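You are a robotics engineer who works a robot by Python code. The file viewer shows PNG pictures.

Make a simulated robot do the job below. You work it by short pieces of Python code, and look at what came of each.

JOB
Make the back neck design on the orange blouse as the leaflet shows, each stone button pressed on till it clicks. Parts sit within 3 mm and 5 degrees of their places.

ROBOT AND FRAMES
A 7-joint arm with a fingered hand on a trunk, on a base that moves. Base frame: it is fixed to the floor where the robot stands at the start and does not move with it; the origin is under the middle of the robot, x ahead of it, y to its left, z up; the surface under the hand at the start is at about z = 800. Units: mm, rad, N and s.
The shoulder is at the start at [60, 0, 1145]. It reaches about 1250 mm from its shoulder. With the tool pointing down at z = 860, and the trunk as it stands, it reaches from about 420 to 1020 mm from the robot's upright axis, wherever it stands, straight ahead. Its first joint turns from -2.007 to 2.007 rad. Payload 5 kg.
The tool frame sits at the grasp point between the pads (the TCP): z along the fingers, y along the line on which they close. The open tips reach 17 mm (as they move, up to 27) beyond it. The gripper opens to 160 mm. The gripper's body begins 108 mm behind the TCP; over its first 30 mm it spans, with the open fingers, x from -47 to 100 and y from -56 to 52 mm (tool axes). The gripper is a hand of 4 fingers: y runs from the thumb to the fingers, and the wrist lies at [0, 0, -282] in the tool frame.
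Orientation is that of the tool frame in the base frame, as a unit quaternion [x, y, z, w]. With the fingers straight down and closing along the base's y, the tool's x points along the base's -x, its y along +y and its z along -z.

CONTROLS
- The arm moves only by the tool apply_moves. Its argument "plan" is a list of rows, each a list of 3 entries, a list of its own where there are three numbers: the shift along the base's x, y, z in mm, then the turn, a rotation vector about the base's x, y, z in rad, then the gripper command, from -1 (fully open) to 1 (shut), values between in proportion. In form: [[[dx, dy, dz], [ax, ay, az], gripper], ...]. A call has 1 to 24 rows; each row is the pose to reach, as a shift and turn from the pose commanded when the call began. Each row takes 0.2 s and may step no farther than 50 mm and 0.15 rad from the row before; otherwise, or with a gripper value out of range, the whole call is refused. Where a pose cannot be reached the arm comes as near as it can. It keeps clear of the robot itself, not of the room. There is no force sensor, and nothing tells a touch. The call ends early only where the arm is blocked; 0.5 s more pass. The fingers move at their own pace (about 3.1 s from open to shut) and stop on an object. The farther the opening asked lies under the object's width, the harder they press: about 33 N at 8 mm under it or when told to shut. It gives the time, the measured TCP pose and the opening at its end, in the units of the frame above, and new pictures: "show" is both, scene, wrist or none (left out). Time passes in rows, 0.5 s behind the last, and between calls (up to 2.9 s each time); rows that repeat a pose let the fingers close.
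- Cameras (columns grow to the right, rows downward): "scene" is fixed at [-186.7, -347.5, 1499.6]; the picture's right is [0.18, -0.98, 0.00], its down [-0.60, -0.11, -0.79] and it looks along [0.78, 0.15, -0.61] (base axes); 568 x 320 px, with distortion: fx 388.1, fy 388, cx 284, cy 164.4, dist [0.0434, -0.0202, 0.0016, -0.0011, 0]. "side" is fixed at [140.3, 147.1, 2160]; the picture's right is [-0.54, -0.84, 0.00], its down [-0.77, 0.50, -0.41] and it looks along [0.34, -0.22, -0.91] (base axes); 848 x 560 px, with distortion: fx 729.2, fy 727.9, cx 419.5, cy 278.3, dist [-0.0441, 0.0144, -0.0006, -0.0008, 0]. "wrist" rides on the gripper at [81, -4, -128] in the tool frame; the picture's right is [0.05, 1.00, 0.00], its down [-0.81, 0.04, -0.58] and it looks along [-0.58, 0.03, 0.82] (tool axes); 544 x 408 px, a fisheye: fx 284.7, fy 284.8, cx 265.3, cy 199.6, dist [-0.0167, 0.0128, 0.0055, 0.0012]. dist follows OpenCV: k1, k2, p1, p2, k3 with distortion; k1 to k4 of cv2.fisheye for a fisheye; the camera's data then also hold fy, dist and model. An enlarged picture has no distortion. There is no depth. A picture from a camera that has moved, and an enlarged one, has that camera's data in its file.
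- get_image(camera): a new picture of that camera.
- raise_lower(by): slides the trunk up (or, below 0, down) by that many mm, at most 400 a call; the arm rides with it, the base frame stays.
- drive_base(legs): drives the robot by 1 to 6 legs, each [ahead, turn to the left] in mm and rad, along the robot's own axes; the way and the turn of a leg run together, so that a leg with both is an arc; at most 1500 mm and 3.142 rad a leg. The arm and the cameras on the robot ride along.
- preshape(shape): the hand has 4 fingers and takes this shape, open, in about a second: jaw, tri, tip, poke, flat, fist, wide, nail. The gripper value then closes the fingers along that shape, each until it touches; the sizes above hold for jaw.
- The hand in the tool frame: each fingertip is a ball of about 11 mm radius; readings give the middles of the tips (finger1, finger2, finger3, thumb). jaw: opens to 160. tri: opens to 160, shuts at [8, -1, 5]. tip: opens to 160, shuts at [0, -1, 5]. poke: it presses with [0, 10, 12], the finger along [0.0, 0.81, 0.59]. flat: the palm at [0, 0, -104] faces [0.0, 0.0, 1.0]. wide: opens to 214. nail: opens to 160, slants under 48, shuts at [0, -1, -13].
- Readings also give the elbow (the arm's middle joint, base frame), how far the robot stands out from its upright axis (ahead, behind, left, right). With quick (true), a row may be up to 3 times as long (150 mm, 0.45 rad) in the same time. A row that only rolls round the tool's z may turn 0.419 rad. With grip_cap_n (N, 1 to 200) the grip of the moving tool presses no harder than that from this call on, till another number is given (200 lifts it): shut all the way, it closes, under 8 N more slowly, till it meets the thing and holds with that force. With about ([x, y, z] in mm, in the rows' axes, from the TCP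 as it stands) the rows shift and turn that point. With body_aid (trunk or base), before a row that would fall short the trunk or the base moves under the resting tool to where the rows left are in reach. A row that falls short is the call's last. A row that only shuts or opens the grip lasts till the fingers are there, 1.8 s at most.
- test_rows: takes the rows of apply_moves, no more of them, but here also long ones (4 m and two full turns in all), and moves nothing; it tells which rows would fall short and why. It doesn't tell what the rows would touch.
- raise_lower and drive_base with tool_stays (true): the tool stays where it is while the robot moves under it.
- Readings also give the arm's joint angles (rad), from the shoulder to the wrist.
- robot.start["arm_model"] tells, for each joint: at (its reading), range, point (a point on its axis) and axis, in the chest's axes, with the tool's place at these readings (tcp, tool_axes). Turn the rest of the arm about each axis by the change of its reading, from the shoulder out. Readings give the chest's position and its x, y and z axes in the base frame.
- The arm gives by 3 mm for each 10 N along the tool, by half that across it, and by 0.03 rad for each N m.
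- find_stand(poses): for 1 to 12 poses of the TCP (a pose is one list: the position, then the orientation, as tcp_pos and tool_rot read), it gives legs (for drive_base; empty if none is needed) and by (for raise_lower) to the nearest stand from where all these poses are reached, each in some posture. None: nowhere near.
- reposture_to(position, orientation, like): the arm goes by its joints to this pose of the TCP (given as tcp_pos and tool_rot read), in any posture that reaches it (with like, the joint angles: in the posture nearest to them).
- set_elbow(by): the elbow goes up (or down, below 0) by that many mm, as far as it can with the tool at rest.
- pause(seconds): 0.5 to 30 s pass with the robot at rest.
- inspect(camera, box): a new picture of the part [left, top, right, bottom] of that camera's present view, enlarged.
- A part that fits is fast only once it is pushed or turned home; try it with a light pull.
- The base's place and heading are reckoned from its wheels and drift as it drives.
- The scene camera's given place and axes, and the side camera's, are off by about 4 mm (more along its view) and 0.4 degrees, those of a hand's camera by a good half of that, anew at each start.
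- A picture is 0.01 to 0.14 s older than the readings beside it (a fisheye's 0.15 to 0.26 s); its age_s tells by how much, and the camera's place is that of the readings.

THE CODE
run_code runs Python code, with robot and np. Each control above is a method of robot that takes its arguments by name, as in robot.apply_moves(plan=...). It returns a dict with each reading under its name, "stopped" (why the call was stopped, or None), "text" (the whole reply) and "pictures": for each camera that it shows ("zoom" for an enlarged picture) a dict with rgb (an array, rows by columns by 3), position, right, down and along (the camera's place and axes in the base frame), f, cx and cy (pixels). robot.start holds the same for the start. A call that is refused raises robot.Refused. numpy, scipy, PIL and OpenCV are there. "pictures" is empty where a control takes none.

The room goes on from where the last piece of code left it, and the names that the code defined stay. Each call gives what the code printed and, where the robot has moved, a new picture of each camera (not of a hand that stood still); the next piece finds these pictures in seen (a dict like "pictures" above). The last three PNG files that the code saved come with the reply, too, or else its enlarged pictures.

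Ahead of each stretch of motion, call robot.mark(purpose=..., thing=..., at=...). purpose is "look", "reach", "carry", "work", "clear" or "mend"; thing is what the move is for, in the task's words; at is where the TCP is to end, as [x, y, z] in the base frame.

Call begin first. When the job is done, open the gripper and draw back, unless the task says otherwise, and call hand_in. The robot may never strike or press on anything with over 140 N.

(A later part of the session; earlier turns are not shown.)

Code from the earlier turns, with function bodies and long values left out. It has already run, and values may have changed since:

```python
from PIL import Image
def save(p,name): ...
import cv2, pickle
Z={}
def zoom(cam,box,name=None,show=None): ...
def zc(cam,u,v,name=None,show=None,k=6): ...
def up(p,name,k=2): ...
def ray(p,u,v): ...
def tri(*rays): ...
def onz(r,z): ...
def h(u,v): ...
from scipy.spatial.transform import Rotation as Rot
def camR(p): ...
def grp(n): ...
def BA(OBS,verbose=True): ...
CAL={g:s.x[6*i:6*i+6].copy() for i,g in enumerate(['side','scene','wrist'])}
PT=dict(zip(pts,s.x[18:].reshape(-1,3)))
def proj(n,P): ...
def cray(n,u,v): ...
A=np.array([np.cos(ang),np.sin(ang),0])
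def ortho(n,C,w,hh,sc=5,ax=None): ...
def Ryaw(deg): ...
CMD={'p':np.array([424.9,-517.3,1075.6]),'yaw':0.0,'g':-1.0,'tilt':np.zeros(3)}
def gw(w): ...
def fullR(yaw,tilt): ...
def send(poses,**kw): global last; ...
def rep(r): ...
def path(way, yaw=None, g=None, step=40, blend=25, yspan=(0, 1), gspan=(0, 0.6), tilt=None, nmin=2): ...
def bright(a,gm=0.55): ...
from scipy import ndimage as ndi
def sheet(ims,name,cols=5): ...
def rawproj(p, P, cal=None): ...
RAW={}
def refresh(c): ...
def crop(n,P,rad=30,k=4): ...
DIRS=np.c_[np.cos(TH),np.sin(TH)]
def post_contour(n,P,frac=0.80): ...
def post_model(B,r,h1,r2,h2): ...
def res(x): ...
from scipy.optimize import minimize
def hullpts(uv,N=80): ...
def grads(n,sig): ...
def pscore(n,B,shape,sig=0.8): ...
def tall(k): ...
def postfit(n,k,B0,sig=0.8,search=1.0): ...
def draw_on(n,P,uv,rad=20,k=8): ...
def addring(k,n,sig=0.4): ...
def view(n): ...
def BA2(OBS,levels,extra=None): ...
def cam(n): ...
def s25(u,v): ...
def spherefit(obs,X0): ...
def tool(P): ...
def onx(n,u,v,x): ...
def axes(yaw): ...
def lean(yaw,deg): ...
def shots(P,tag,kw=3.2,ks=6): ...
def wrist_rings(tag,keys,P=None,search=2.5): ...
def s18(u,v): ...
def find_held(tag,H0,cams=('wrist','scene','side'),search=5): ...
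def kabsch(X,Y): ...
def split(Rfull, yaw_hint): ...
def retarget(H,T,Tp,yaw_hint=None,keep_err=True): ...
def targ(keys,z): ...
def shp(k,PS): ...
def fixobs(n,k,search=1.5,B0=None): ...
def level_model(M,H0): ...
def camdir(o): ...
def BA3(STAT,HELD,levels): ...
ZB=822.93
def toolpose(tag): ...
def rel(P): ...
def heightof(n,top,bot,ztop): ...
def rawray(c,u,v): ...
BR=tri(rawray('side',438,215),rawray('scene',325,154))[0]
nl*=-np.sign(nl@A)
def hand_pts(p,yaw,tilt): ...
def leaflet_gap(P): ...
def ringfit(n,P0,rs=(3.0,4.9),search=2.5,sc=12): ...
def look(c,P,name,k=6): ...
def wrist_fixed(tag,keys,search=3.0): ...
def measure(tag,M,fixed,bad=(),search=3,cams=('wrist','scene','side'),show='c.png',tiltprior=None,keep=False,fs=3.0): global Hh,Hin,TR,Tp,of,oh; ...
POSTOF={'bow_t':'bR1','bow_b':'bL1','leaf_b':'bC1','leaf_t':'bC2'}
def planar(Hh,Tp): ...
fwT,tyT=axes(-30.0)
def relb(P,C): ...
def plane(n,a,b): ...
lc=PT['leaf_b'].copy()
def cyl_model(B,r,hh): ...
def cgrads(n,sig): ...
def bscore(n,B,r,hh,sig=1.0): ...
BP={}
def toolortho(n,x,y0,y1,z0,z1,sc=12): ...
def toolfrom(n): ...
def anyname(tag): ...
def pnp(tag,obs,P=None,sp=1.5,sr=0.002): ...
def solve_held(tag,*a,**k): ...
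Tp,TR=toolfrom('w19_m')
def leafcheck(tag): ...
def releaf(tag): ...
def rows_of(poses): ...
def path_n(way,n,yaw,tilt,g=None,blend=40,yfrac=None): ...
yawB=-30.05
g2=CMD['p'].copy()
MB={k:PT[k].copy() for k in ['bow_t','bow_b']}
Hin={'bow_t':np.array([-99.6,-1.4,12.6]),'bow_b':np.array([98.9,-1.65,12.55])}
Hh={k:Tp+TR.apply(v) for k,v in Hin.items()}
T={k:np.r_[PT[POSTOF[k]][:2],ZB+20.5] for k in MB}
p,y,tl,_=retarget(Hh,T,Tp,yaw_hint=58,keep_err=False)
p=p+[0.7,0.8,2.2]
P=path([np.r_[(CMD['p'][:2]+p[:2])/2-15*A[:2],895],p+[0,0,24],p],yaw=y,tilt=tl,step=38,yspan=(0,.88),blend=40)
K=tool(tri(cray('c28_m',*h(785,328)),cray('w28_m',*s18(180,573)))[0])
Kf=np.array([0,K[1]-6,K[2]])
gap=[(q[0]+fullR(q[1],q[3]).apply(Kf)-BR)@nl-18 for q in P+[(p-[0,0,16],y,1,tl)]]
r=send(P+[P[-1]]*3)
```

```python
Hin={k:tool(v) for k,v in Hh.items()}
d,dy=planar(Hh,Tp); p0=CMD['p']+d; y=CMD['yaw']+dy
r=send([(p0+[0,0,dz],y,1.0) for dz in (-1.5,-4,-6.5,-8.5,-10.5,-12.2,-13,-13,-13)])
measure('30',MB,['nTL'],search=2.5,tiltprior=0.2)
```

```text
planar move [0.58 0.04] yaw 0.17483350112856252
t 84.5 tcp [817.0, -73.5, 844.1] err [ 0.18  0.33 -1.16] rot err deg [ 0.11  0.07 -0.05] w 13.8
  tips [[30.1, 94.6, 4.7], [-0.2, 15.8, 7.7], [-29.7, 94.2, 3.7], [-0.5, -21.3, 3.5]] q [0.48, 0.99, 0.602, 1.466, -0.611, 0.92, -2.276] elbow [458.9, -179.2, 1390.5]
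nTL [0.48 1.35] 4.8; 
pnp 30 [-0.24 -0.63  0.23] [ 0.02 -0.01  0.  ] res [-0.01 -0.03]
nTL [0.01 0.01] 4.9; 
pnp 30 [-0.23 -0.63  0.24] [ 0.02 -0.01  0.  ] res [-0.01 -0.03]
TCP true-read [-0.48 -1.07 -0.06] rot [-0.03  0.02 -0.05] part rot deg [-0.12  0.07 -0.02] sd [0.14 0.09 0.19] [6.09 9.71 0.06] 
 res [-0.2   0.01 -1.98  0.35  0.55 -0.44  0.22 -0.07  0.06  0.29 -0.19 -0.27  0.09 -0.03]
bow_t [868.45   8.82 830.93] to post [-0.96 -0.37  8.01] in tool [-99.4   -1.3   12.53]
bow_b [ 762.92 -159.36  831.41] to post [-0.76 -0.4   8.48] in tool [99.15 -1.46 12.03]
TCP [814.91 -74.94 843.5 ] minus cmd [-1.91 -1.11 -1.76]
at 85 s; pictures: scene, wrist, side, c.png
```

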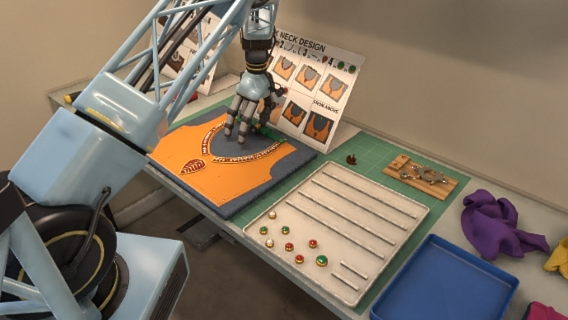

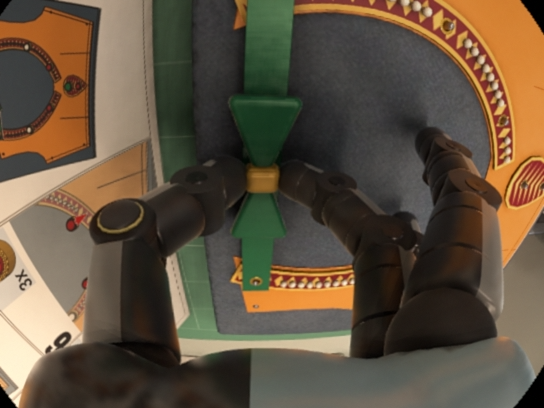

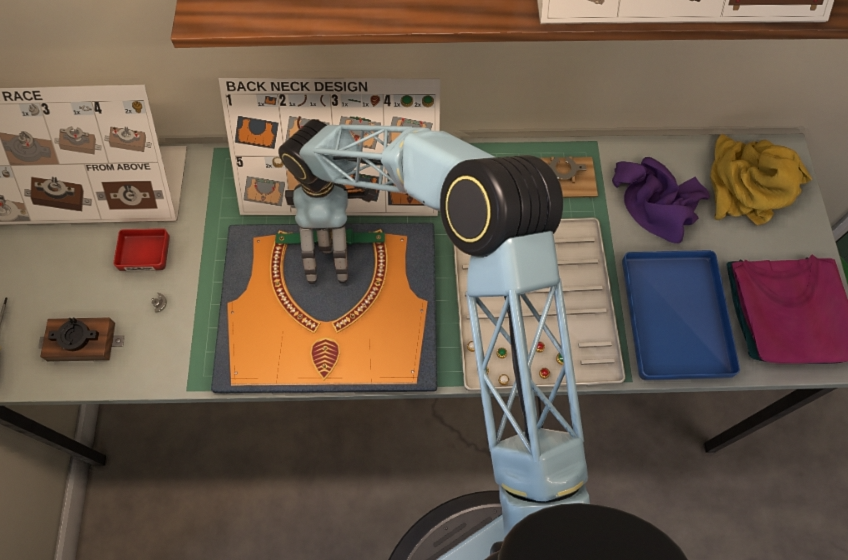

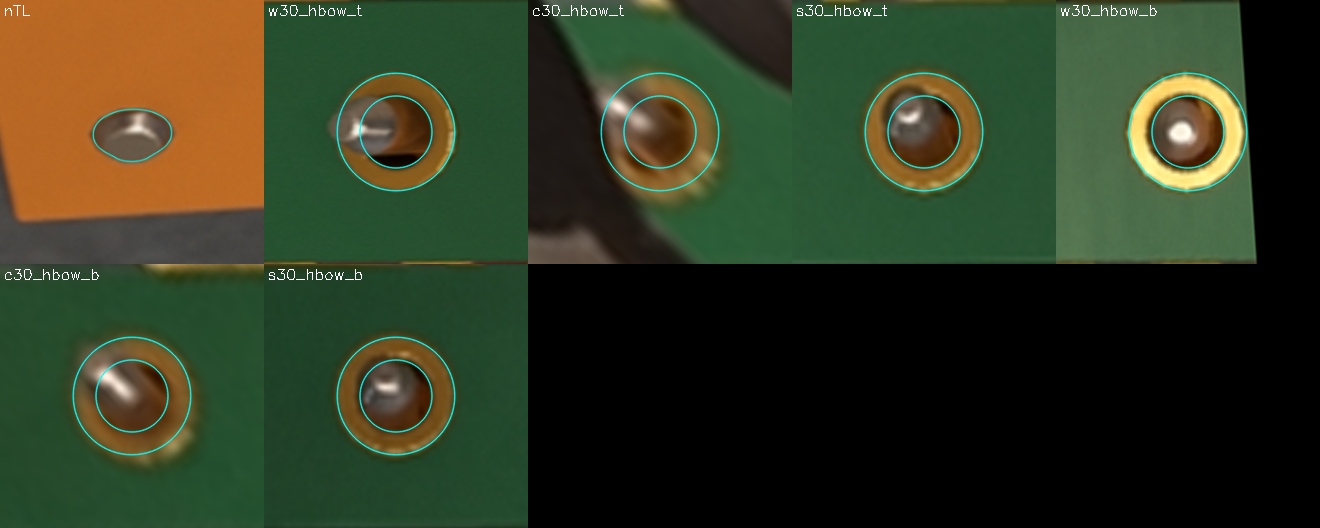

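```python
p0=CMD['p']+[0.6,0.2,-1.7]; y=CMD['yaw']
r=send([(p0,y,1.0)])
robot.mark(purpose='clear',thing='bow strap',at=[float(a) for a in p0+[0,0,45]])
r=send([(p0,y,gw(36))]+[(p0+[0,0,dz]-A*da,y,gw(36)) for dz,da in ((6,0),(17,0),(30,2),(41,8),(47,14))])
Tp_,TR_=Tp,TR; Tp,TR=toolfrom('w27_bow_t')
for x in (4,5,6,7): print(x,'finger nail',onx('c27_m',*h(386,304),x),'thumb nail',onx('c27_m',*h(724,496),x))
print('DIP caps',onx('c27_m',*h(308,152),13),onx('c27_m',*h(772,393),13))
for c in ['side','scene','wrist']: refresh(c)
p=look('scene',(PT['bL1']+PT['bR1'])/2,'c31_m',4.5); up(p,'a.png')
Image.fromarray(bright(cv2.resize(Z['c27_m']['rgb'][90:270,110:420],None,fx=4,fy=4,interpolation=cv2.INTER_CUBIC),.55)).save('b.png')
```

```text
t 85.0 tcp [816.7, -74.8, 843.6] err [-0.72 -1.17  0.04] rot err deg [ 0.16 -0.03 -0.05] w 13.6
  tips [[30.1, 94.6, 4.7], [-0.2, 15.8, 7.7], [-29.7, 94.2, 3.7], [-0.5, -21.3, 3.5]] q [0.478, 0.991, 0.602, 1.464, -0.611, 0.918, -2.276] elbow [460.6, -179.5, 1388.6]
t 87.7 tcp [807.2, -67.7, 888.6] err [ 1.59 -1.59 -1.96] rot err deg [ 0.16 -0.03 -0.05] w 37.0
  tips [[30.3, 124.3, -15.1], [0.3, 28.8, 5.5], [-30.3, 124.9, -14.8], [0.6, -30.9, 4.6]] q [0.496, 0.918, 0.628, 1.506, -0.581, 0.953, -2.276] elbow [440.2, -174.8, 1418.3]
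4 finger nail [ 4.   28.25 18.99] thumb nail [  4.   -36.34  18.15]
5 finger nail [ 5.   27.9  17.89] thumb nail [  5.   -36.58  17.05]
6 finger nail [ 6.   27.55 16.79] thumb nail [  6.   -36.83  15.96]
7 finger nail [ 7.   27.2  15.69] thumb nail [  7.   -37.08  14.86]
DIP caps [ 13.    45.14 -14.25] [ 13.   -40.46 -18.92]
at 88 s; pictures: scene, wrist, side, a.png, b.png
```

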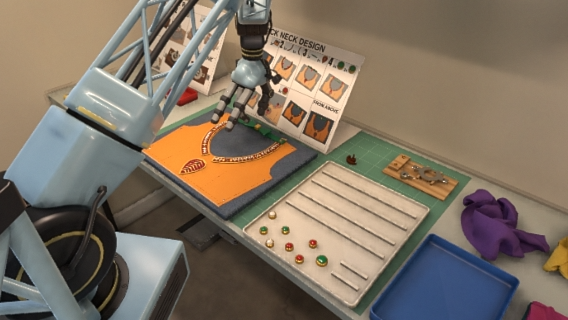

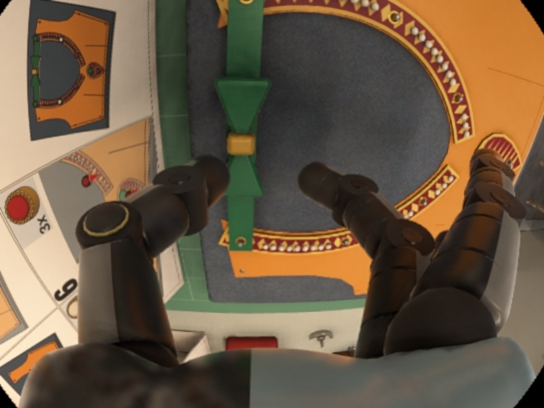

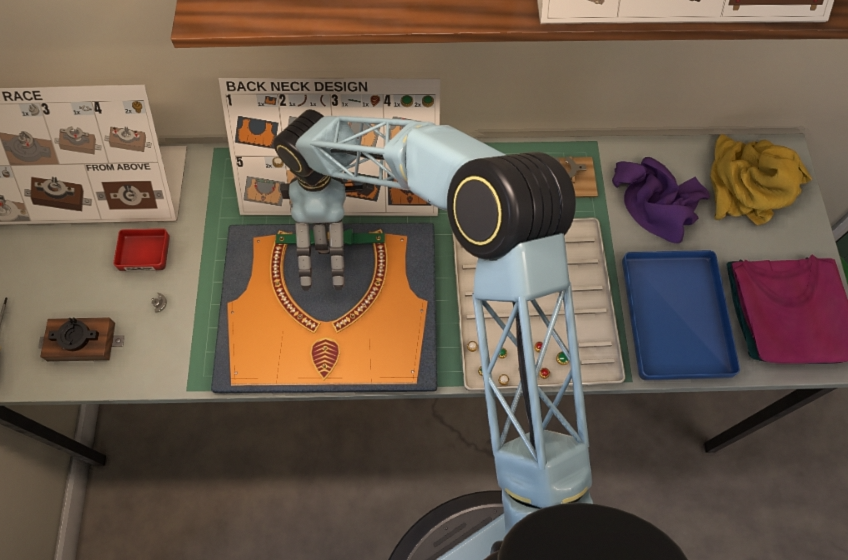

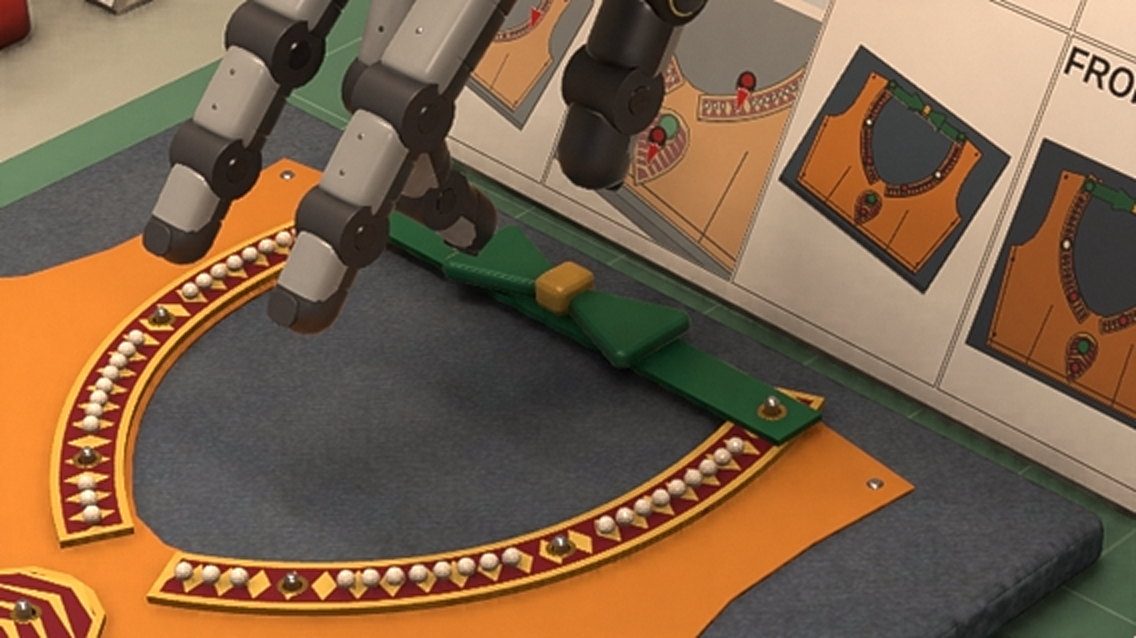

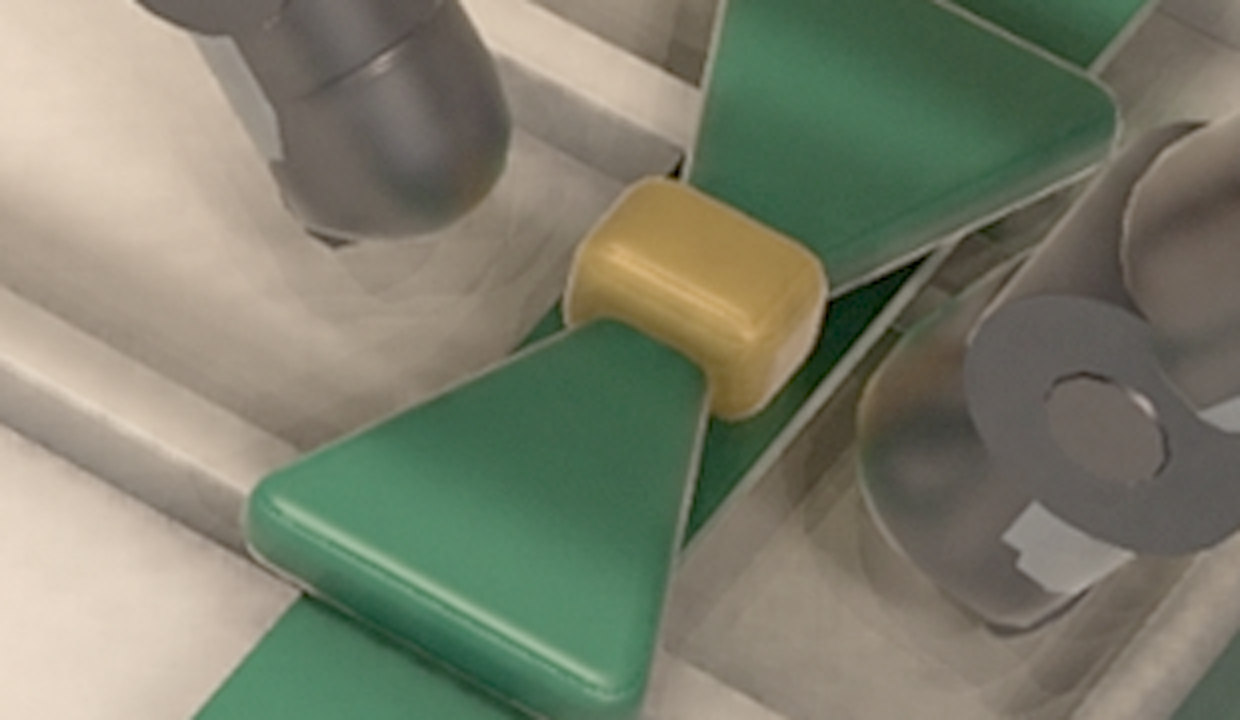

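```python
ZF=803.4
def dome(B,rs,hs,z0=8.0,tilt=None):
    c=np.c_[DIRS,np.zeros(48)]; Q=np.concatenate([c*rs*np.cos(a)+[0,0,z0+hs*np.sin(a)] for a in np.radians([0,12,24,36,50,65,80])])
    if tilt is not None: Q=Rot.from_rotvec([tilt[0],tilt[1],0]).apply(Q-[0,0,8])+[0,0,8]
    return B+Q
GC3={}
def stoneness(n,col):
    a=Z[n]['rgb'].astype(float)+6; R_,G_,B_=a[...,0],a[...,1],a[...,2]
    if col=='g': return np.clip(np.log(G_/R_),-.35,.35)/.7
    if col=='r': return np.clip(np.log(R_/G_),.35,1.15)/.8
    return np.clip(np.log(B_/R_),-1.0,-.25)/.75
def sgr(n,col,sig):
    key=(n,id(Z[n]),col,round(sig,2))
    if key not in GC3:
        if len(GC3)>60: GC3.clear()
        s=stoneness(n,col); GC3[key]=(ndi.gaussian_filter(s,sig,order=(0,1))*sig,ndi.gaussian_filter(s,sig,order=(1,0))*sig)
    return GC3[key]
def sscore(n,col,B,rs,hs,smm=0.15,z0=8.0):
    o,R=cam(n); pxmm=Z[n]['f']/((B-o)@R[:,2]); gx,gy=sgr(n,col,round(max(.8,smm*pxmm),1))
    P,Nn=hullpts(proj(n,dome(B,rs,hs,z0)),100)
    g=-(ndi.map_coordinates(gx,P[:,::-1].T,order=1)*Nn[:,0]+ndi.map_coordinates(gy,P[:,::-1].T,order=1)*Nn[:,1])
    return np.mean(np.sign(g)*np.sqrt(np.abs(g)))
def colof(k): return 'g' if k[0] in 'gG' else k[0]
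def sfit(ns,k,B0,free=(0,1),steps=(0.8,0.35,0.15),shape=None):
    rs,hs=shape or SS['G' if k=='G' else 's']; B=np.array(B0,float); fr=list(free)
    for smm in steps:
        def f(x):
            Q=B.copy(); Q[fr]+=x; return -sum(sscore(n,colof(k),Q,rs,hs,smm) for n in ns)
        m=minimize(f,np.zeros(len(fr)),method='Nelder-Mead',options=dict(xatol=.01,fatol=1e-5,initial_simplex=np.r_[[np.zeros(len(fr))],np.eye(len(fr))*smm]))
        B[fr]+=m.x
    return B,-m.fun/len(ns)
def sdraw(n,k,B,size=264):
    rs,hs=SS['G' if k=='G' else 's']; R=13 if k=='G' else 10; o,Rm=cam(n); pxmm=Z[n]['f']/((B-o)@Rm[:,2]); rad=int((R+7)*pxmm); kk=max(1,int(round(size/2/rad)))
    P=B+[0,0,6]; im=bright(crop(n,P,rad,kk),.75).copy(); c=proj(n,P)
    for uv,colr in ((hullpts(proj(n,dome(B,rs,hs)))[0],(0,255,255)),(hullpts(proj(n,cyl_model(B,R,8)))[0],(255,0,255))):
        cv2.polylines(im,[((uv-c+rad)*kk*16).astype(np.int32)],True,colr,1,cv2.LINE_AA,4)
    im=cv2.resize(im,(size,size),interpolation=cv2.INTER_AREA); cv2.putText(im,n,(3,15),0,.5,(255,255,255),1); return im
SS={'G':(9.8,3.0),'s':(6.9,3.0)}
BT={k:np.r_[BP[k][:2],ZF] for k in BP}
VW={k:['s_btn','c_b'+k if k not in('G','r1','r3') else 'c_G'] for k in BP}; VW['G']+=['w18_m']
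for it in range(2):
    for k in BT: BT[k],sc=sfit(VW[k],k,BT[k])
    for key,ks in (('G',['G']),('s',['r1','r2','r3','g1','g2'])):
        m=minimize(lambda x:-sum(sscore(n,colof(k),BT[k],x[0],x[1]) for k in ks for n in VW[k]),SS[key],method='Nelder-Mead',options=dict(xatol=.01)); SS[key]=tuple(m.x)
    print(SS)
ims=[]
for k in BT:
    B3,sc=sfit(VW[k],k,BT[k],free=(0,1,2),steps=(.3,.15)); print(k,BT[k],'free z',B3,round(sc,2),relb(BT[k],lc)); ims+=[sdraw(n,k,BT[k]) for n in VW[k]]
sheet(ims,'a.png',6)
```

```text
{'G': (np.float64(10.11199341389978), np.float64(7.725041781758419)), 's': (np.float64(7.011793478414901), np.float64(4.53749021751355))}
{'G': (np.float64(10.056353541205267), np.float64(8.4375146826541)), 's': (np.float64(7.003093733889546), np.float64(4.7042781725122245))}
G [ 354.59 -328.24  803.4 ] free z [ 354.15 -328.13  804.25] 0.42 [ 11.99  67.92 803.4 ]
r1 [ 398.27 -302.68  803.4 ] free z [ 398.18 -302.65  803.52] 0.5 [ 37.04 111.9  803.4 ]
r2 [ 379.63 -251.16  803.4 ] free z [ 379.65 -251.17  803.34] 0.51 [ -4.86 147.2  803.4 ]
r3 [ 350.03 -278.81  803.4 ] free z [ 349.91 -278.78  803.61] 0.5 [-16.68 108.45 803.4 ]
g1 [ 428.09 -233.8   803.4 ] free z [ 428.05 -233.79  803.44] 0.45 [ 28.42 186.46 803.4 ]
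g2 [ 418.01 -183.22  803.4 ] free z [ 417.89 -183.21  803.59] 0.45 [ -5.6  225.23 803.4 ]
w1 [ 471.1 -193.5  803.4] free z [ 470.94 -193.48  803.72] 0.38 [ 45.52 242.86 803.4 ]
w2 [ 382.65 -205.77  803.4 ] free z [ 382.29 -205.77  804.17] 0.38 [-24.94 188.02 803.4 ]
at 88 s; pictures: a.png
```

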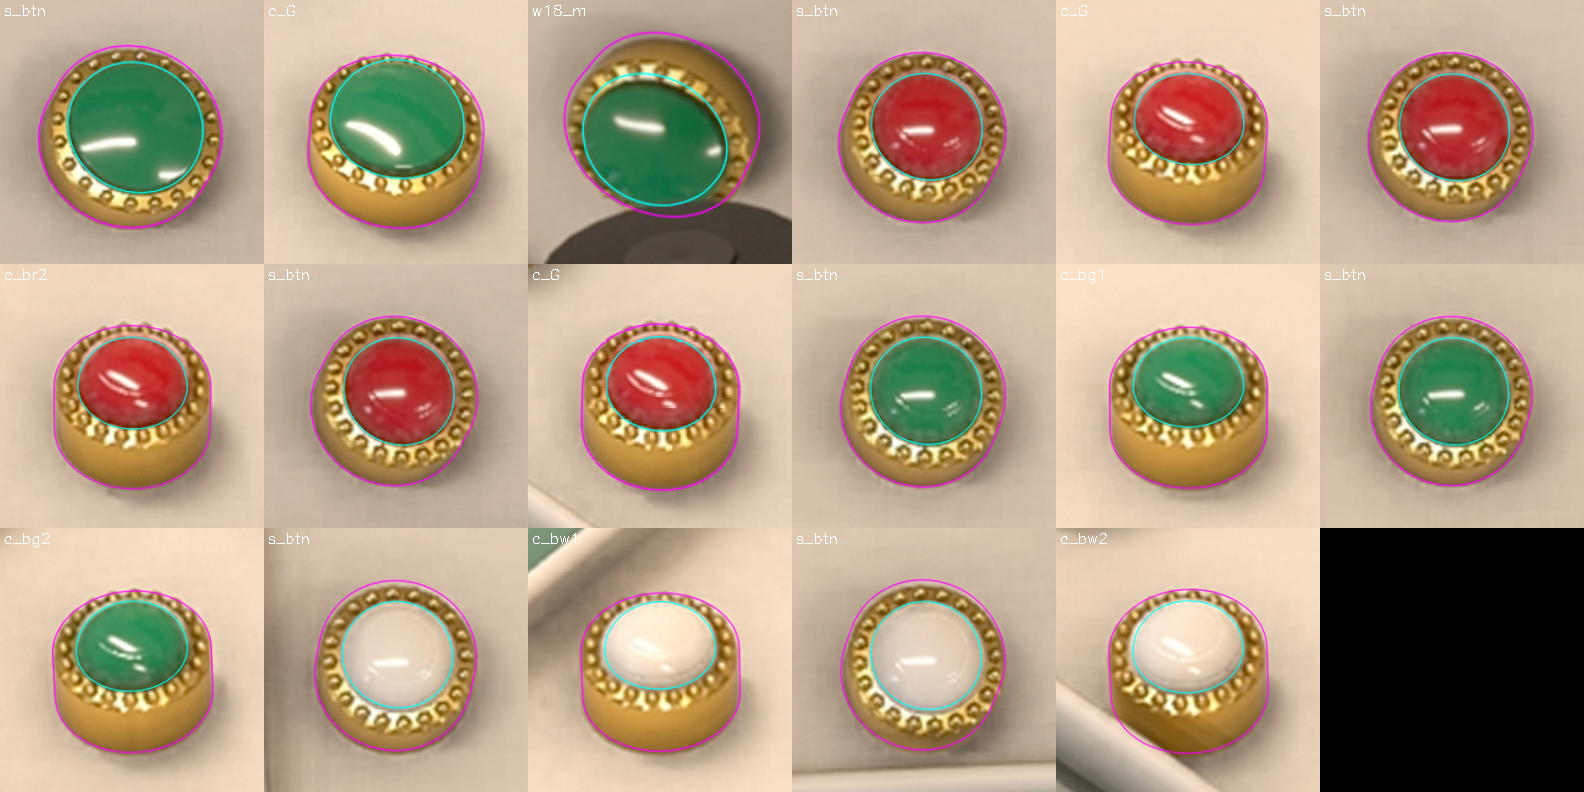

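```python
def dome(B,rs,hs,z0=8.0,tilt=None):
    hc,hd=hs; c=np.c_[DIRS,np.zeros(48)]
    return B+np.concatenate([c*rs+[0,0,z0]]+[c*rs*np.cos(a)+[0,0,z0+hc+hd*np.sin(a)] for a in np.radians([0,15,30,45,62,80])])
SS={'G':(10.0,(1.5,2.5)),'s':(7.0,(1.0,2.5))}
BT={k:np.r_[BP[k][:2],ZF] for k in BP}; VW['r1']+=['w18_m'] if False else []
for it in range(2):
    for key,ks in (('G',['G']),('s',['r1','r2','r3','g1','g2'])):
        m=minimize(lambda x:-sum(sscore(n,colof(k),BT[k],x[0],(abs(x[1]),abs(x[2]))) for k in ks for n in VW[k]),[SS[key][0],*SS[key][1]],method='Nelder-Mead',options=dict(xatol=.01)); SS[key]=(float(m.x[0]),(abs(float(m.x[1])),abs(float(m.x[2]))))
    for k in BT: BT[k],sc=sfit(VW[k],k,BT[k],steps=(.3,.15))
    print(SS)
ims=[]
for k in BT:
    B3,sc=sfit(VW[k],k,BT[k],free=(0,1,2),steps=(.3,.15)); print(k,BT[k],'free z',B3,round(sc,2)); ims+=[sdraw(n,k,BT[k]) for n in VW[k]]
sheet(ims[:6],'a.png',6)
# clearance of the open pinch in the tray
lc0=lc.copy()
def tray_xy(P): d=np.asarray(P)-lc0; return np.stack([d@fwT,d@tyT],-1)
def clearance(k,yaw,left,extra=4.0):
    R=13 if k=='G' else 10; fw,ty=axes(yaw); out=[]
    for sgn,rb in ((1,11.0),(-1,12.5)):
        for dy,dz,rr in ((0,0,rb),(8 if sgn>0 else 4,10,11.5),(17 if sgn>0 else 9,21,13)):
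            c=BT[k]+sgn*ty*(R+11+extra+dy); c[2]=ZF+12+dz; t=tray_xy(c); ds=[]
            for j in left:
                if j==k: continue
                Rj=13 if j=='G' else 10; dh=np.linalg.norm((c-BT[j])[:2])
                ds.append(np.hypot(max(dh-Rj,0),max(c[2]-812.4,0))); ds.append(np.hypot(max(dh-Rj+3,0),max(c[2]-815,0)))
            ds.append(np.hypot(max(t[0]+40,0),c[2]-812.6)); ds.append(np.hypot(max(262.5-t[1],0),c[2]-812.6))
            for x0,x1,y1 in ((-5,4,35.5),(30,39,35.5),(102,111,250)):
                ds.append(np.linalg.norm([max(x0-t[0],0,t[0]-x1),max(t[1]-y1,0),c[2]-811]))
            out.append(min(ds)-rr)
    return min(out)
order=['G','g1','g2','w1','w2','r1','r2','r3']
print('yaw  ',' '.join('%4d'%y for y in range(-210,151,15)))
for i,k in enumerate(order): print('%-5s'%k,' '.join('%4.0f'%clearance(k,y,order[i:]) for y in range(-210,151,15)))
```

```text
{'G': (9.752339385086284, (2.9911423259330037, 1.5185562178102296)), 's': (6.985740388864267, (0.0008347307391015238, 5.034228988253618))}
{'G': (9.754590512131912, (2.9398478861069988, 1.488432984070405)), 's': (6.990307113012506, (0.0008326786211365258, 4.88788286392302))}
G [ 354.26 -328.07  803.4 ] free z [ 354.13 -328.08  803.78] 0.42
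r1 [ 398.23 -302.67  803.4 ] free z [ 398.2  -302.66  803.48] 0.5
r2 [ 379.6  -251.16  803.4 ] free z [ 379.66 -251.17  803.29] 0.51
r3 [ 349.99 -278.81  803.4 ] free z [ 349.91 -278.78  803.57] 0.5
g1 [ 428.06 -233.79  803.4 ] free z [ 428.04 -233.79  803.43] 0.45
g2 [ 417.97 -183.22  803.4 ] free z [ 417.9  -183.22  803.55] 0.45
w1 [ 471.07 -193.51  803.4 ] free z [ 470.96 -193.5   803.63] 0.38
w2 [ 382.64 -205.86  803.4 ] free z [ 382.3  -205.81  804.08] 0.38
yaw   -210 -195 -180 -165 -150 -135 -120 -105  -90  -75  -60  -45  -30  -15    0   15   30   45   60   75   90  105  120  135  150
G       -1    2   -1    0    5   11   11   12    8    1   -3   -6   -3    1   -2    1    6   10    9   10    8    3   -2   -4   -1
g1      13    9    5    4    7    7    6    8    7    4    5    8   12    9    5    4    7    7    5    7    7    4    5    9   13
g2       0    1    3    4    1   -2   -3   -2    1   -2   -5   -4    1    2    4    5    2   -0   -1   -0    2   -1   -3   -2    0
w1     -10  -10  -10   -9   -5    1    7    2   -3   -8   -8   -8   -8   -8   -8   -8   -3    2    7    1   -5   -9  -10  -10  -10
w2       3   -3   -9  -10  -10  -10  -10  -10  -10  -10   -9   -3    3   -2   -7   -8   -8   -8   -8   -8   -8   -8   -7   -2    3
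r1      21   15   10    8    8    9    7    7   11   16   23   29   22   15    9    6    7    8    6    6   11   18   24   27   21
r2      -2    3    9    5    1   -1   -2   -1    1   -0   -5   -6   -4    1    7    6    3    0   -1    0    3    1   -3   -5   -2
r3      11    5   -1   -6   -9  -10  -10  -10   -9   -6   -1    5   11    6    0   -5   -8   -8   -8   -8   -8   -5    0    6   11
at 88 s; pictures: a.png
```

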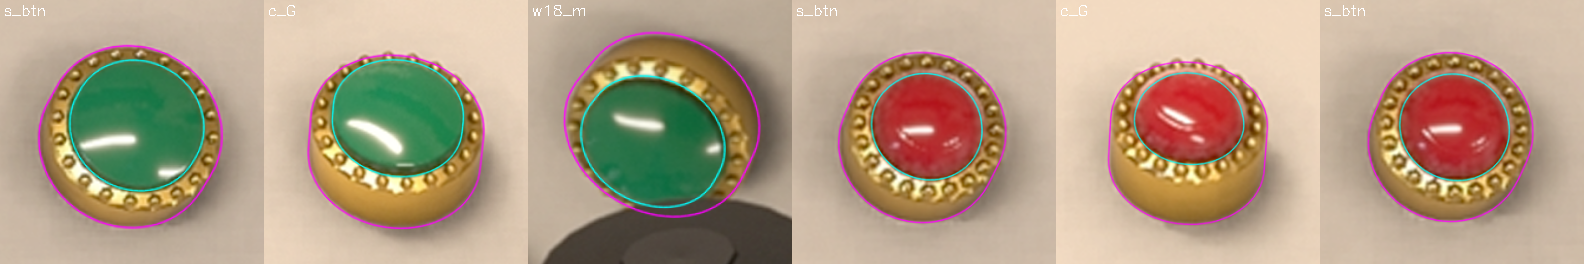

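```python
ERR=np.array([-1.0,-1.0,-2.2])
for k in BT: PT['k'+k]=BT[k]+[0,0,9]
def stones(tag,keys,steps=(1.2,.6,.3,.15),thr=0.27):
    out=[];ims=[]
    for k in keys:
        B0=PT['k'+k]-[0,0,9]; u,v=rawproj(RAW['wrist'],B0,CAL['wrist'])
        if not(5<u<539 and 5<v<400): continue
        n='w%s_k%s'%(tag,k); look('wrist',B0+[0,0,6],n,5); B,sc=sfit([n],k,B0,steps=steps); im=sdraw(n,k,B)
        if sc>thr: out.append(('k'+k,n,*proj(n,B+[0,0,9]),1.0))
        else: cv2.line(im,(0,0),(263,263),(255,0,0),2)
        ims.append(im); print(k,(B-B0)[:2],round(sc,2),end='; ')
    print(); return out,ims
def traycheck(tag,k,others):
    global Tp,TR
    for c in ['side','scene','wrist']: refresh(c)
    CAL.pop('w'+tag,None)
    for st in ((1.2,.6,.3),(.5,.25,.15)):
        ob,ims=stones(tag,[k]+others,st); Tp,TR=pnp(tag,ob,sr=0.0015)
    print('TCP',Tp,'minus cmd',Tp-CMD['p'],'button base in tool',tool(BT[k])); sheet(ims,'c.png',5)
    p=look('scene',BT[k]+[0,0,8],'c%s_m'%tag,7); Image.fromarray(bright(cv2.resize(p['rgb'],None,fx=2,fy=2,interpolation=cv2.INTER_CUBIC),.75)).save('a.png')
def goto_btn(k,yaw,tdeg,z=820.8,zmid=900,name=''):
    fw,ty=axes(yaw); gT=np.r_[BT[k][:2],z]+1.4*ty; g=gT-ERR; w=(26 if k=='G' else 20)+9
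    robot.mark(purpose='reach',thing=name,at=[float(a) for a in gT])
    P=path([np.r_[(CMD['p'][:2]+g[:2])/2,zmid],g+[0,0,58],g+[0,0,10]],yaw=yaw,tilt=lean(yaw,tdeg),g=gw(w),step=44,yspan=(0,.85),gspan=(0,.01),blend=38)
    P=P[:-1]+[(g+[0,0,dz],yaw,gw(w),lean(yaw,tdeg)) for dz in (8,3,.5,0,0,0)]
    return P
P=goto_btn('G',45,1.0,name='large green stone button'); print(len(P),[round(q[0][2]) for q in P]); print(robot.test_rows(plan=rows_of(P))['text'])
r=send(P,grip_cap_n=10)
traycheck('32','G',['r1','r2','r3','g1'])
```

```text
20 [891, 892, 894, 895, 897, 898, 899, 897, 894, 891, 888, 885, 873, 847, 831, 826, 824, 823, 823, 823]
every row is in reach
fingertips at the last pose, as now bent (base frame): [[246.0, -260.0, 839.0], [334.0, -306.0, 816.0], [288.0, -218.0, 839.0], [376.0, -349.0, 817.0]]
t 91.8 tcp [355.8, -326.2, 823.8] err [ 1.53 -0.12  0.8 ] rot err deg [ 0.1  -0.25  0.03] w 36.1
  tips [[30.3, 124.3, -15.1], [0.2, 28.4, 6.4], [-30.3, 124.9, -14.8], [-0.2, -30.0, 4.3]] q [1.19, 0.597, 0.394, 2.361, -0.754, 0.318, -2.484] elbow [195.1, -284.5, 1536.1]
G [-1.58 -0.66] 0.57; r1 [-2.21 -1.21] 0.54; r2 [-1.86 -1.77] 0.52; r3 [-1.63 -1.55] 0.48; g1 [-2.33 -1.56] 0.47; 
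pnp 32 [-0.67  1.57 -1.01] [0.01 0.   0.01] res [-0.55 -0.78  0.29  0.78  0.48  0.03  0.25  1.03 -0.51 -1.17]
G [0.01 0.12] 0.45; r1 [-0.1  -0.12] 0.44; r2 [ 0.01 -0.03] 0.42; r3 [ 0.07 -0.19] 0.4; g1 [0.15 0.33] 0.39; 
pnp 32 [-0.64  1.58 -1.17] [ 0.02 -0.01  0.01] res [-0.66 -0.43  0.2   0.82  0.02 -0.    0.98  0.6  -0.57 -1.2 ]
TCP [ 354.02 -328.32  822.23] minus cmd [-0.25 -2.25 -0.77] button base in tool [-0.3  -0.26 18.83]
at 92 s; pictures: scene, wrist, side, c.png, a.png
```

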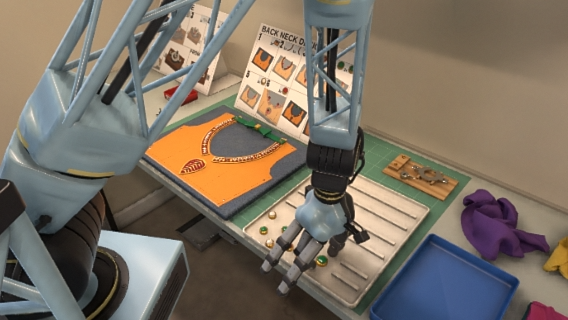

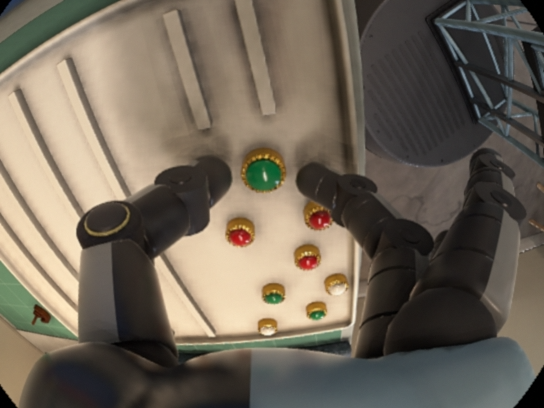

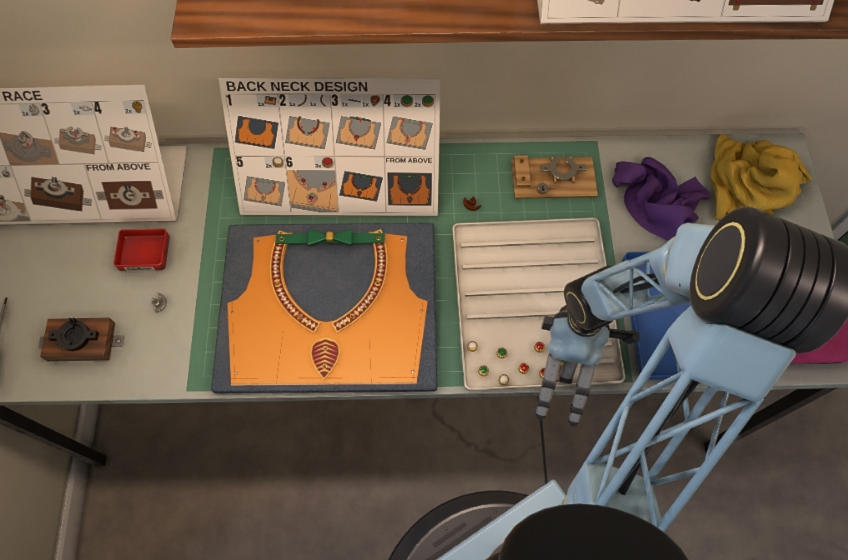

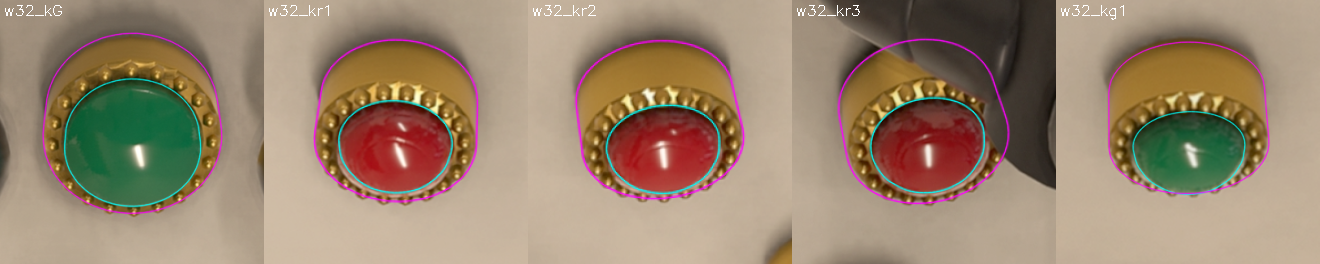

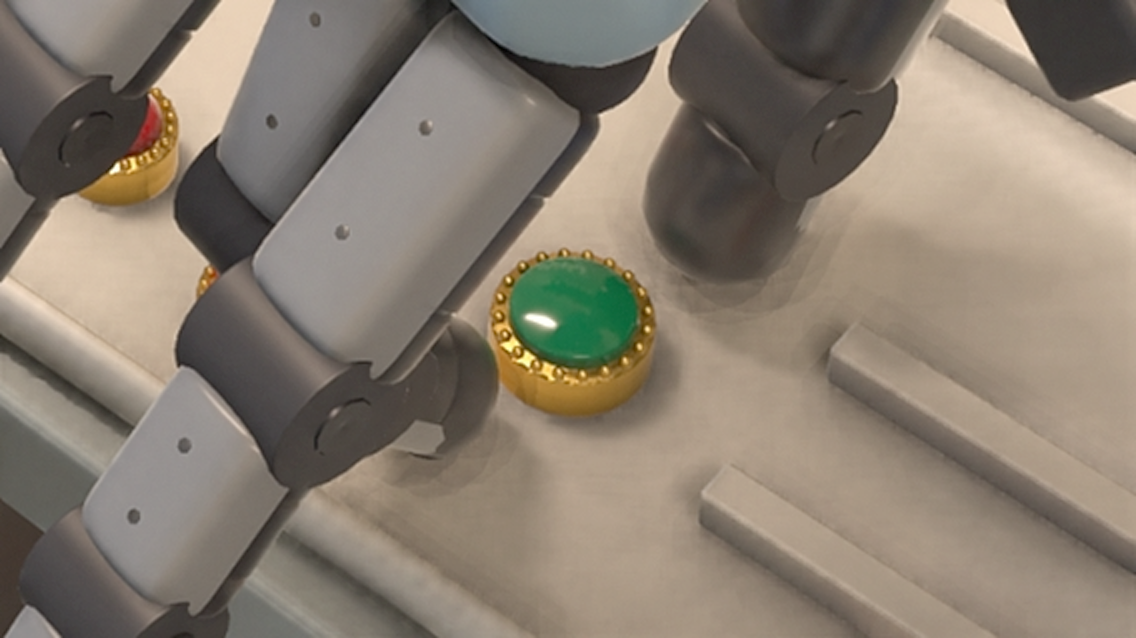

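```python
g=CMD['p']+[0,0,-1.6]
r=send([(g,45,CMD['g'])]*3)
traycheck('33','G',['r1','r2','r3','g1'])
```

```text
t 92.6 tcp [356.2, -326.7, 823.5] err [ 1.93 -0.62  2.1 ] rot err deg [-0.01 -0.29 -0.08] w 35.3
  tips [[30.3, 124.3, -15.1], [0.2, 28.4, 6.4], [-30.3, 124.9, -14.8], [-0.2, -30.0, 4.3]] q [1.187, 0.597, 0.391, 2.363, -0.757, 0.312, -2.48] elbow [192.2, -283.7, 1534.0]
G [-1.01  1.28] 0.58; r1 [-1.44  0.78] 0.54; r2 [-1.03  0.57] 0.52; r3 [-0.87  0.62] 0.47; g1 [-1.28  0.62] 0.48; 
pnp 33 [-1.51  0.06 -1.49] [ 0.03  0.01 -0.04] res [-0.97 -0.45  0.08  1.06  0.26 -0.31  0.72  0.51 -0.06 -0.97]
G [-0.06  0.12] 0.46; r1 [-0.15 -0.12] 0.44; r2 [0.03 0.07] 0.42; r3 [ 0.12 -0.12] 0.42; g1 [0.16 0.21] 0.39; 
pnp 33 [-1.5   0.05 -1.55] [ 0.04  0.   -0.04] res [-0.97 -0.18 -0.01  1.04 -0.09 -0.29  1.22  0.14 -0.04 -0.87]
TCP [ 354.4  -328.72  821.89] minus cmd [ 0.14 -2.64  0.49] button base in tool [-0.32  0.31 18.5 ]
at 93 s; pictures: scene, wrist, side, c.png, a.png
```

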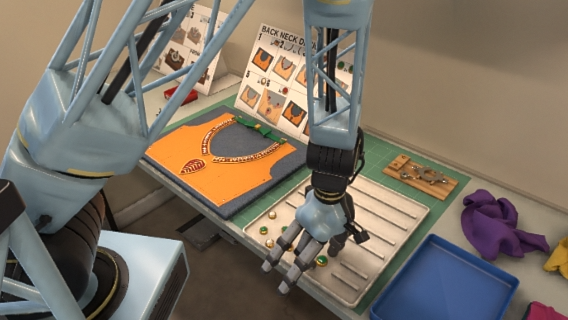

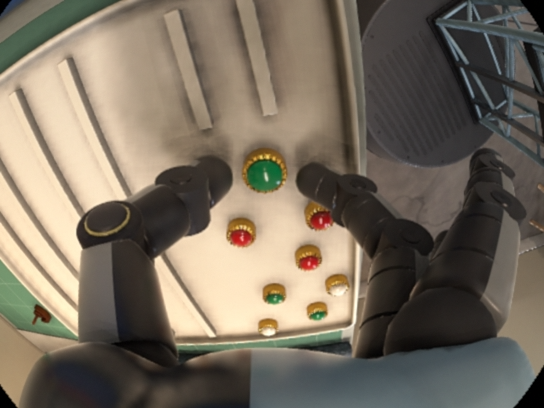

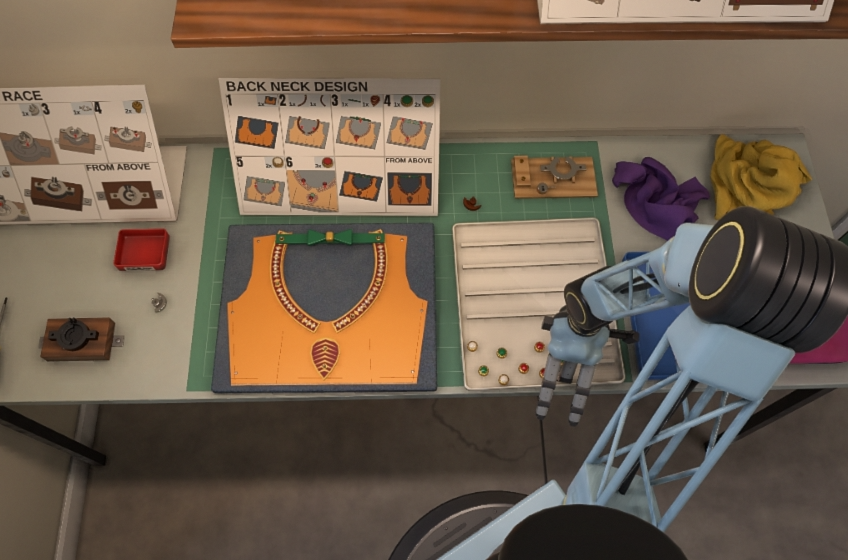

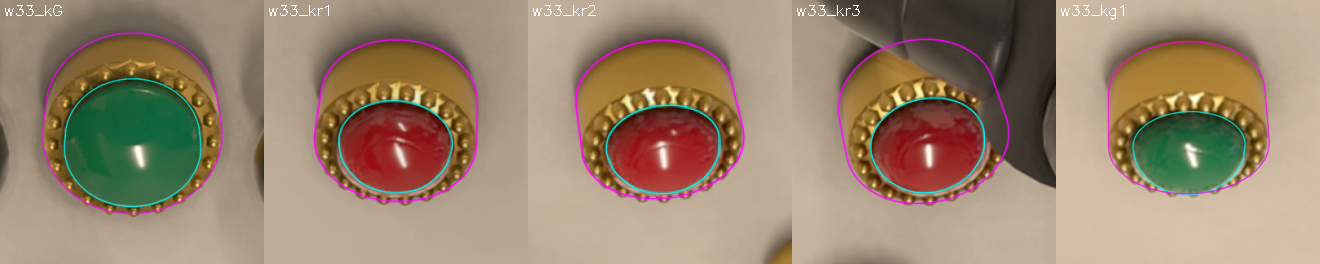

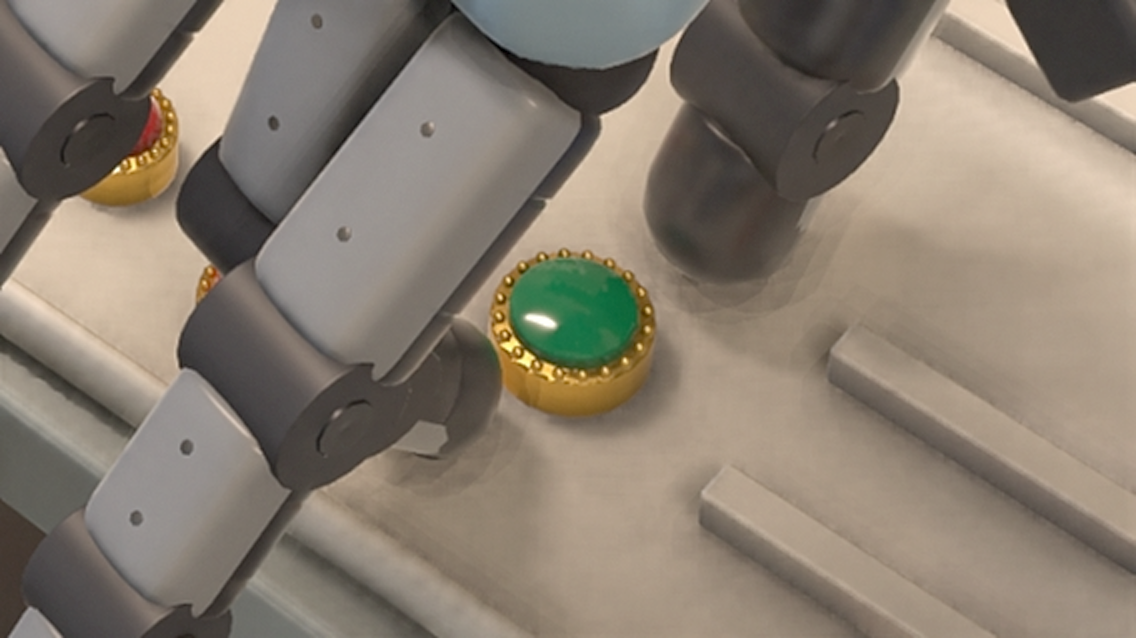

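```python
g=CMD['p']+[0,0,1.9]; tl=lean(45,0.3)
r=send([(g,45,CMD['g'],tl),(g,45,1.0,tl),(g,45,1.0,tl)],grip_cap_n=5)
assert 18<r['grip_width']<29, r['grip_width']
robot.mark(purpose='carry',thing='large green stone button',at=[615.,52.,845.])
r=send([(g+[0,0,dz],45,1.0) for dz in (4,11,19,28,38,46,50,50,50)])
def heldbtn(tag,k,guess,cams=('wrist',),show='b.png'):
    # guess: button base in the tool frame
    B0=Tp+TR.apply(guess); ns=[]
    for c in cams:
        n='%s%s_hb'%({'wrist':'w','scene':'c','side':'s'}[c],tag); look(c,B0+[0,0,6],n,6 if c=='wrist' else 8); ns.append(n)
    B,sc=sfit(ns[:1],k,B0); Bz,sz=sfit(ns,k,B,free=(0,1,2),steps=(.5,.3,.15))
    print('held at guessed height',tool(B),round(sc,2),'| free',tool(Bz),round(sz,2),Bz)
    sheet([sdraw(n,k,b,400) for n in ns for b in (B,Bz)],show,4); return B,Bz
def traypose(tag,keys):
    global Tp,TR
    for c in ['side','scene','wrist']: refresh(c)
    CAL.pop('w'+tag,None)
    for st in ((1.2,.6,.3),(.5,.25,.15)):
        ob,ims=stones(tag,keys,st); Tp,TR=pnp(tag,ob,sr=0.0015)
    print('TCP',Tp,'minus cmd',Tp-CMD['p'])
traypose('34',['r1','r2','g1','g2'])
B,Bz=heldbtn('34','G',[-0.3,-1,18.5],cams=('wrist','scene'))
p=look('wrist',Tp+TR.apply([0,0,10]),'w34_m',3.5); Image.fromarray(bright(cv2.resize(p['rgb'],None,fx=1.5,fy=1.5),.7)).save('a.png')
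```

```text
t 94.5 tcp [354.8, -326.3, 823.1] err [ 0.53 -0.22 -0.2 ] rot err deg [0.02 0.13 0.03] w 19.8
  tips [[30.6, 108.5, -1.6], [-0.3, 21.1, 6.1], [-30.0, 107.7, -2.0], [-0.4, -21.7, 3.9]] q [1.171, 0.59, 0.374, 2.37, -0.768, 0.298, -2.464] elbow [195.8, -280.6, 1538.4]
t 96.8 tcp [354.4, -326.3, 870.7] err [ 0.13 -0.22 -2.6 ] rot err deg [0.02 0.13 0.03] w 0.1
  tips [[30.3, 111.7, -5.1], [0.0, 7.9, 6.6], [-29.3, 111.9, -4.8], [-0.9, -11.0, 4.6]] q [1.297, 0.501, 0.522, 2.374, -0.656, 0.407, -2.571] elbow [153.2, -255.1, 1563.5]
r1 [0. 0.] 0.0; r2 [-1.24  0.43] 0.29; g1 [-1.38  0.88] 0.49; g2 [-1.36  0.71] 0.5; 
pnp 34 [-1.23  0.34  0.07] [ 0.01 -0.03  0.03] res [ 0.89  0.5  -0.94 -0.42 -0.19 -0.13]
r1 [0. 0.] 0.0; r2 [ 0.05 -0.2 ] 0.24; g1 [-0.08  0.19] 0.41; g2 [-0.02  0.05] 0.43; 
pnp 34 [-1.48  0.16 -0.24] [-0.   -0.02  0.  ] res [-0.23 -0.07  0.13  0.09]
TCP [ 354.38 -327.73  869.86] minus cmd [ 0.12 -1.65 -3.44]
held at guessed height [ 1.14 -1.37 18.5 ] 0.05 | free [ 1.74 -1.32 15.46] 0.04 [ 354.02 -329.84  854.4 ]
at 97 s; pictures: scene, wrist, side, b.png, a.png
```

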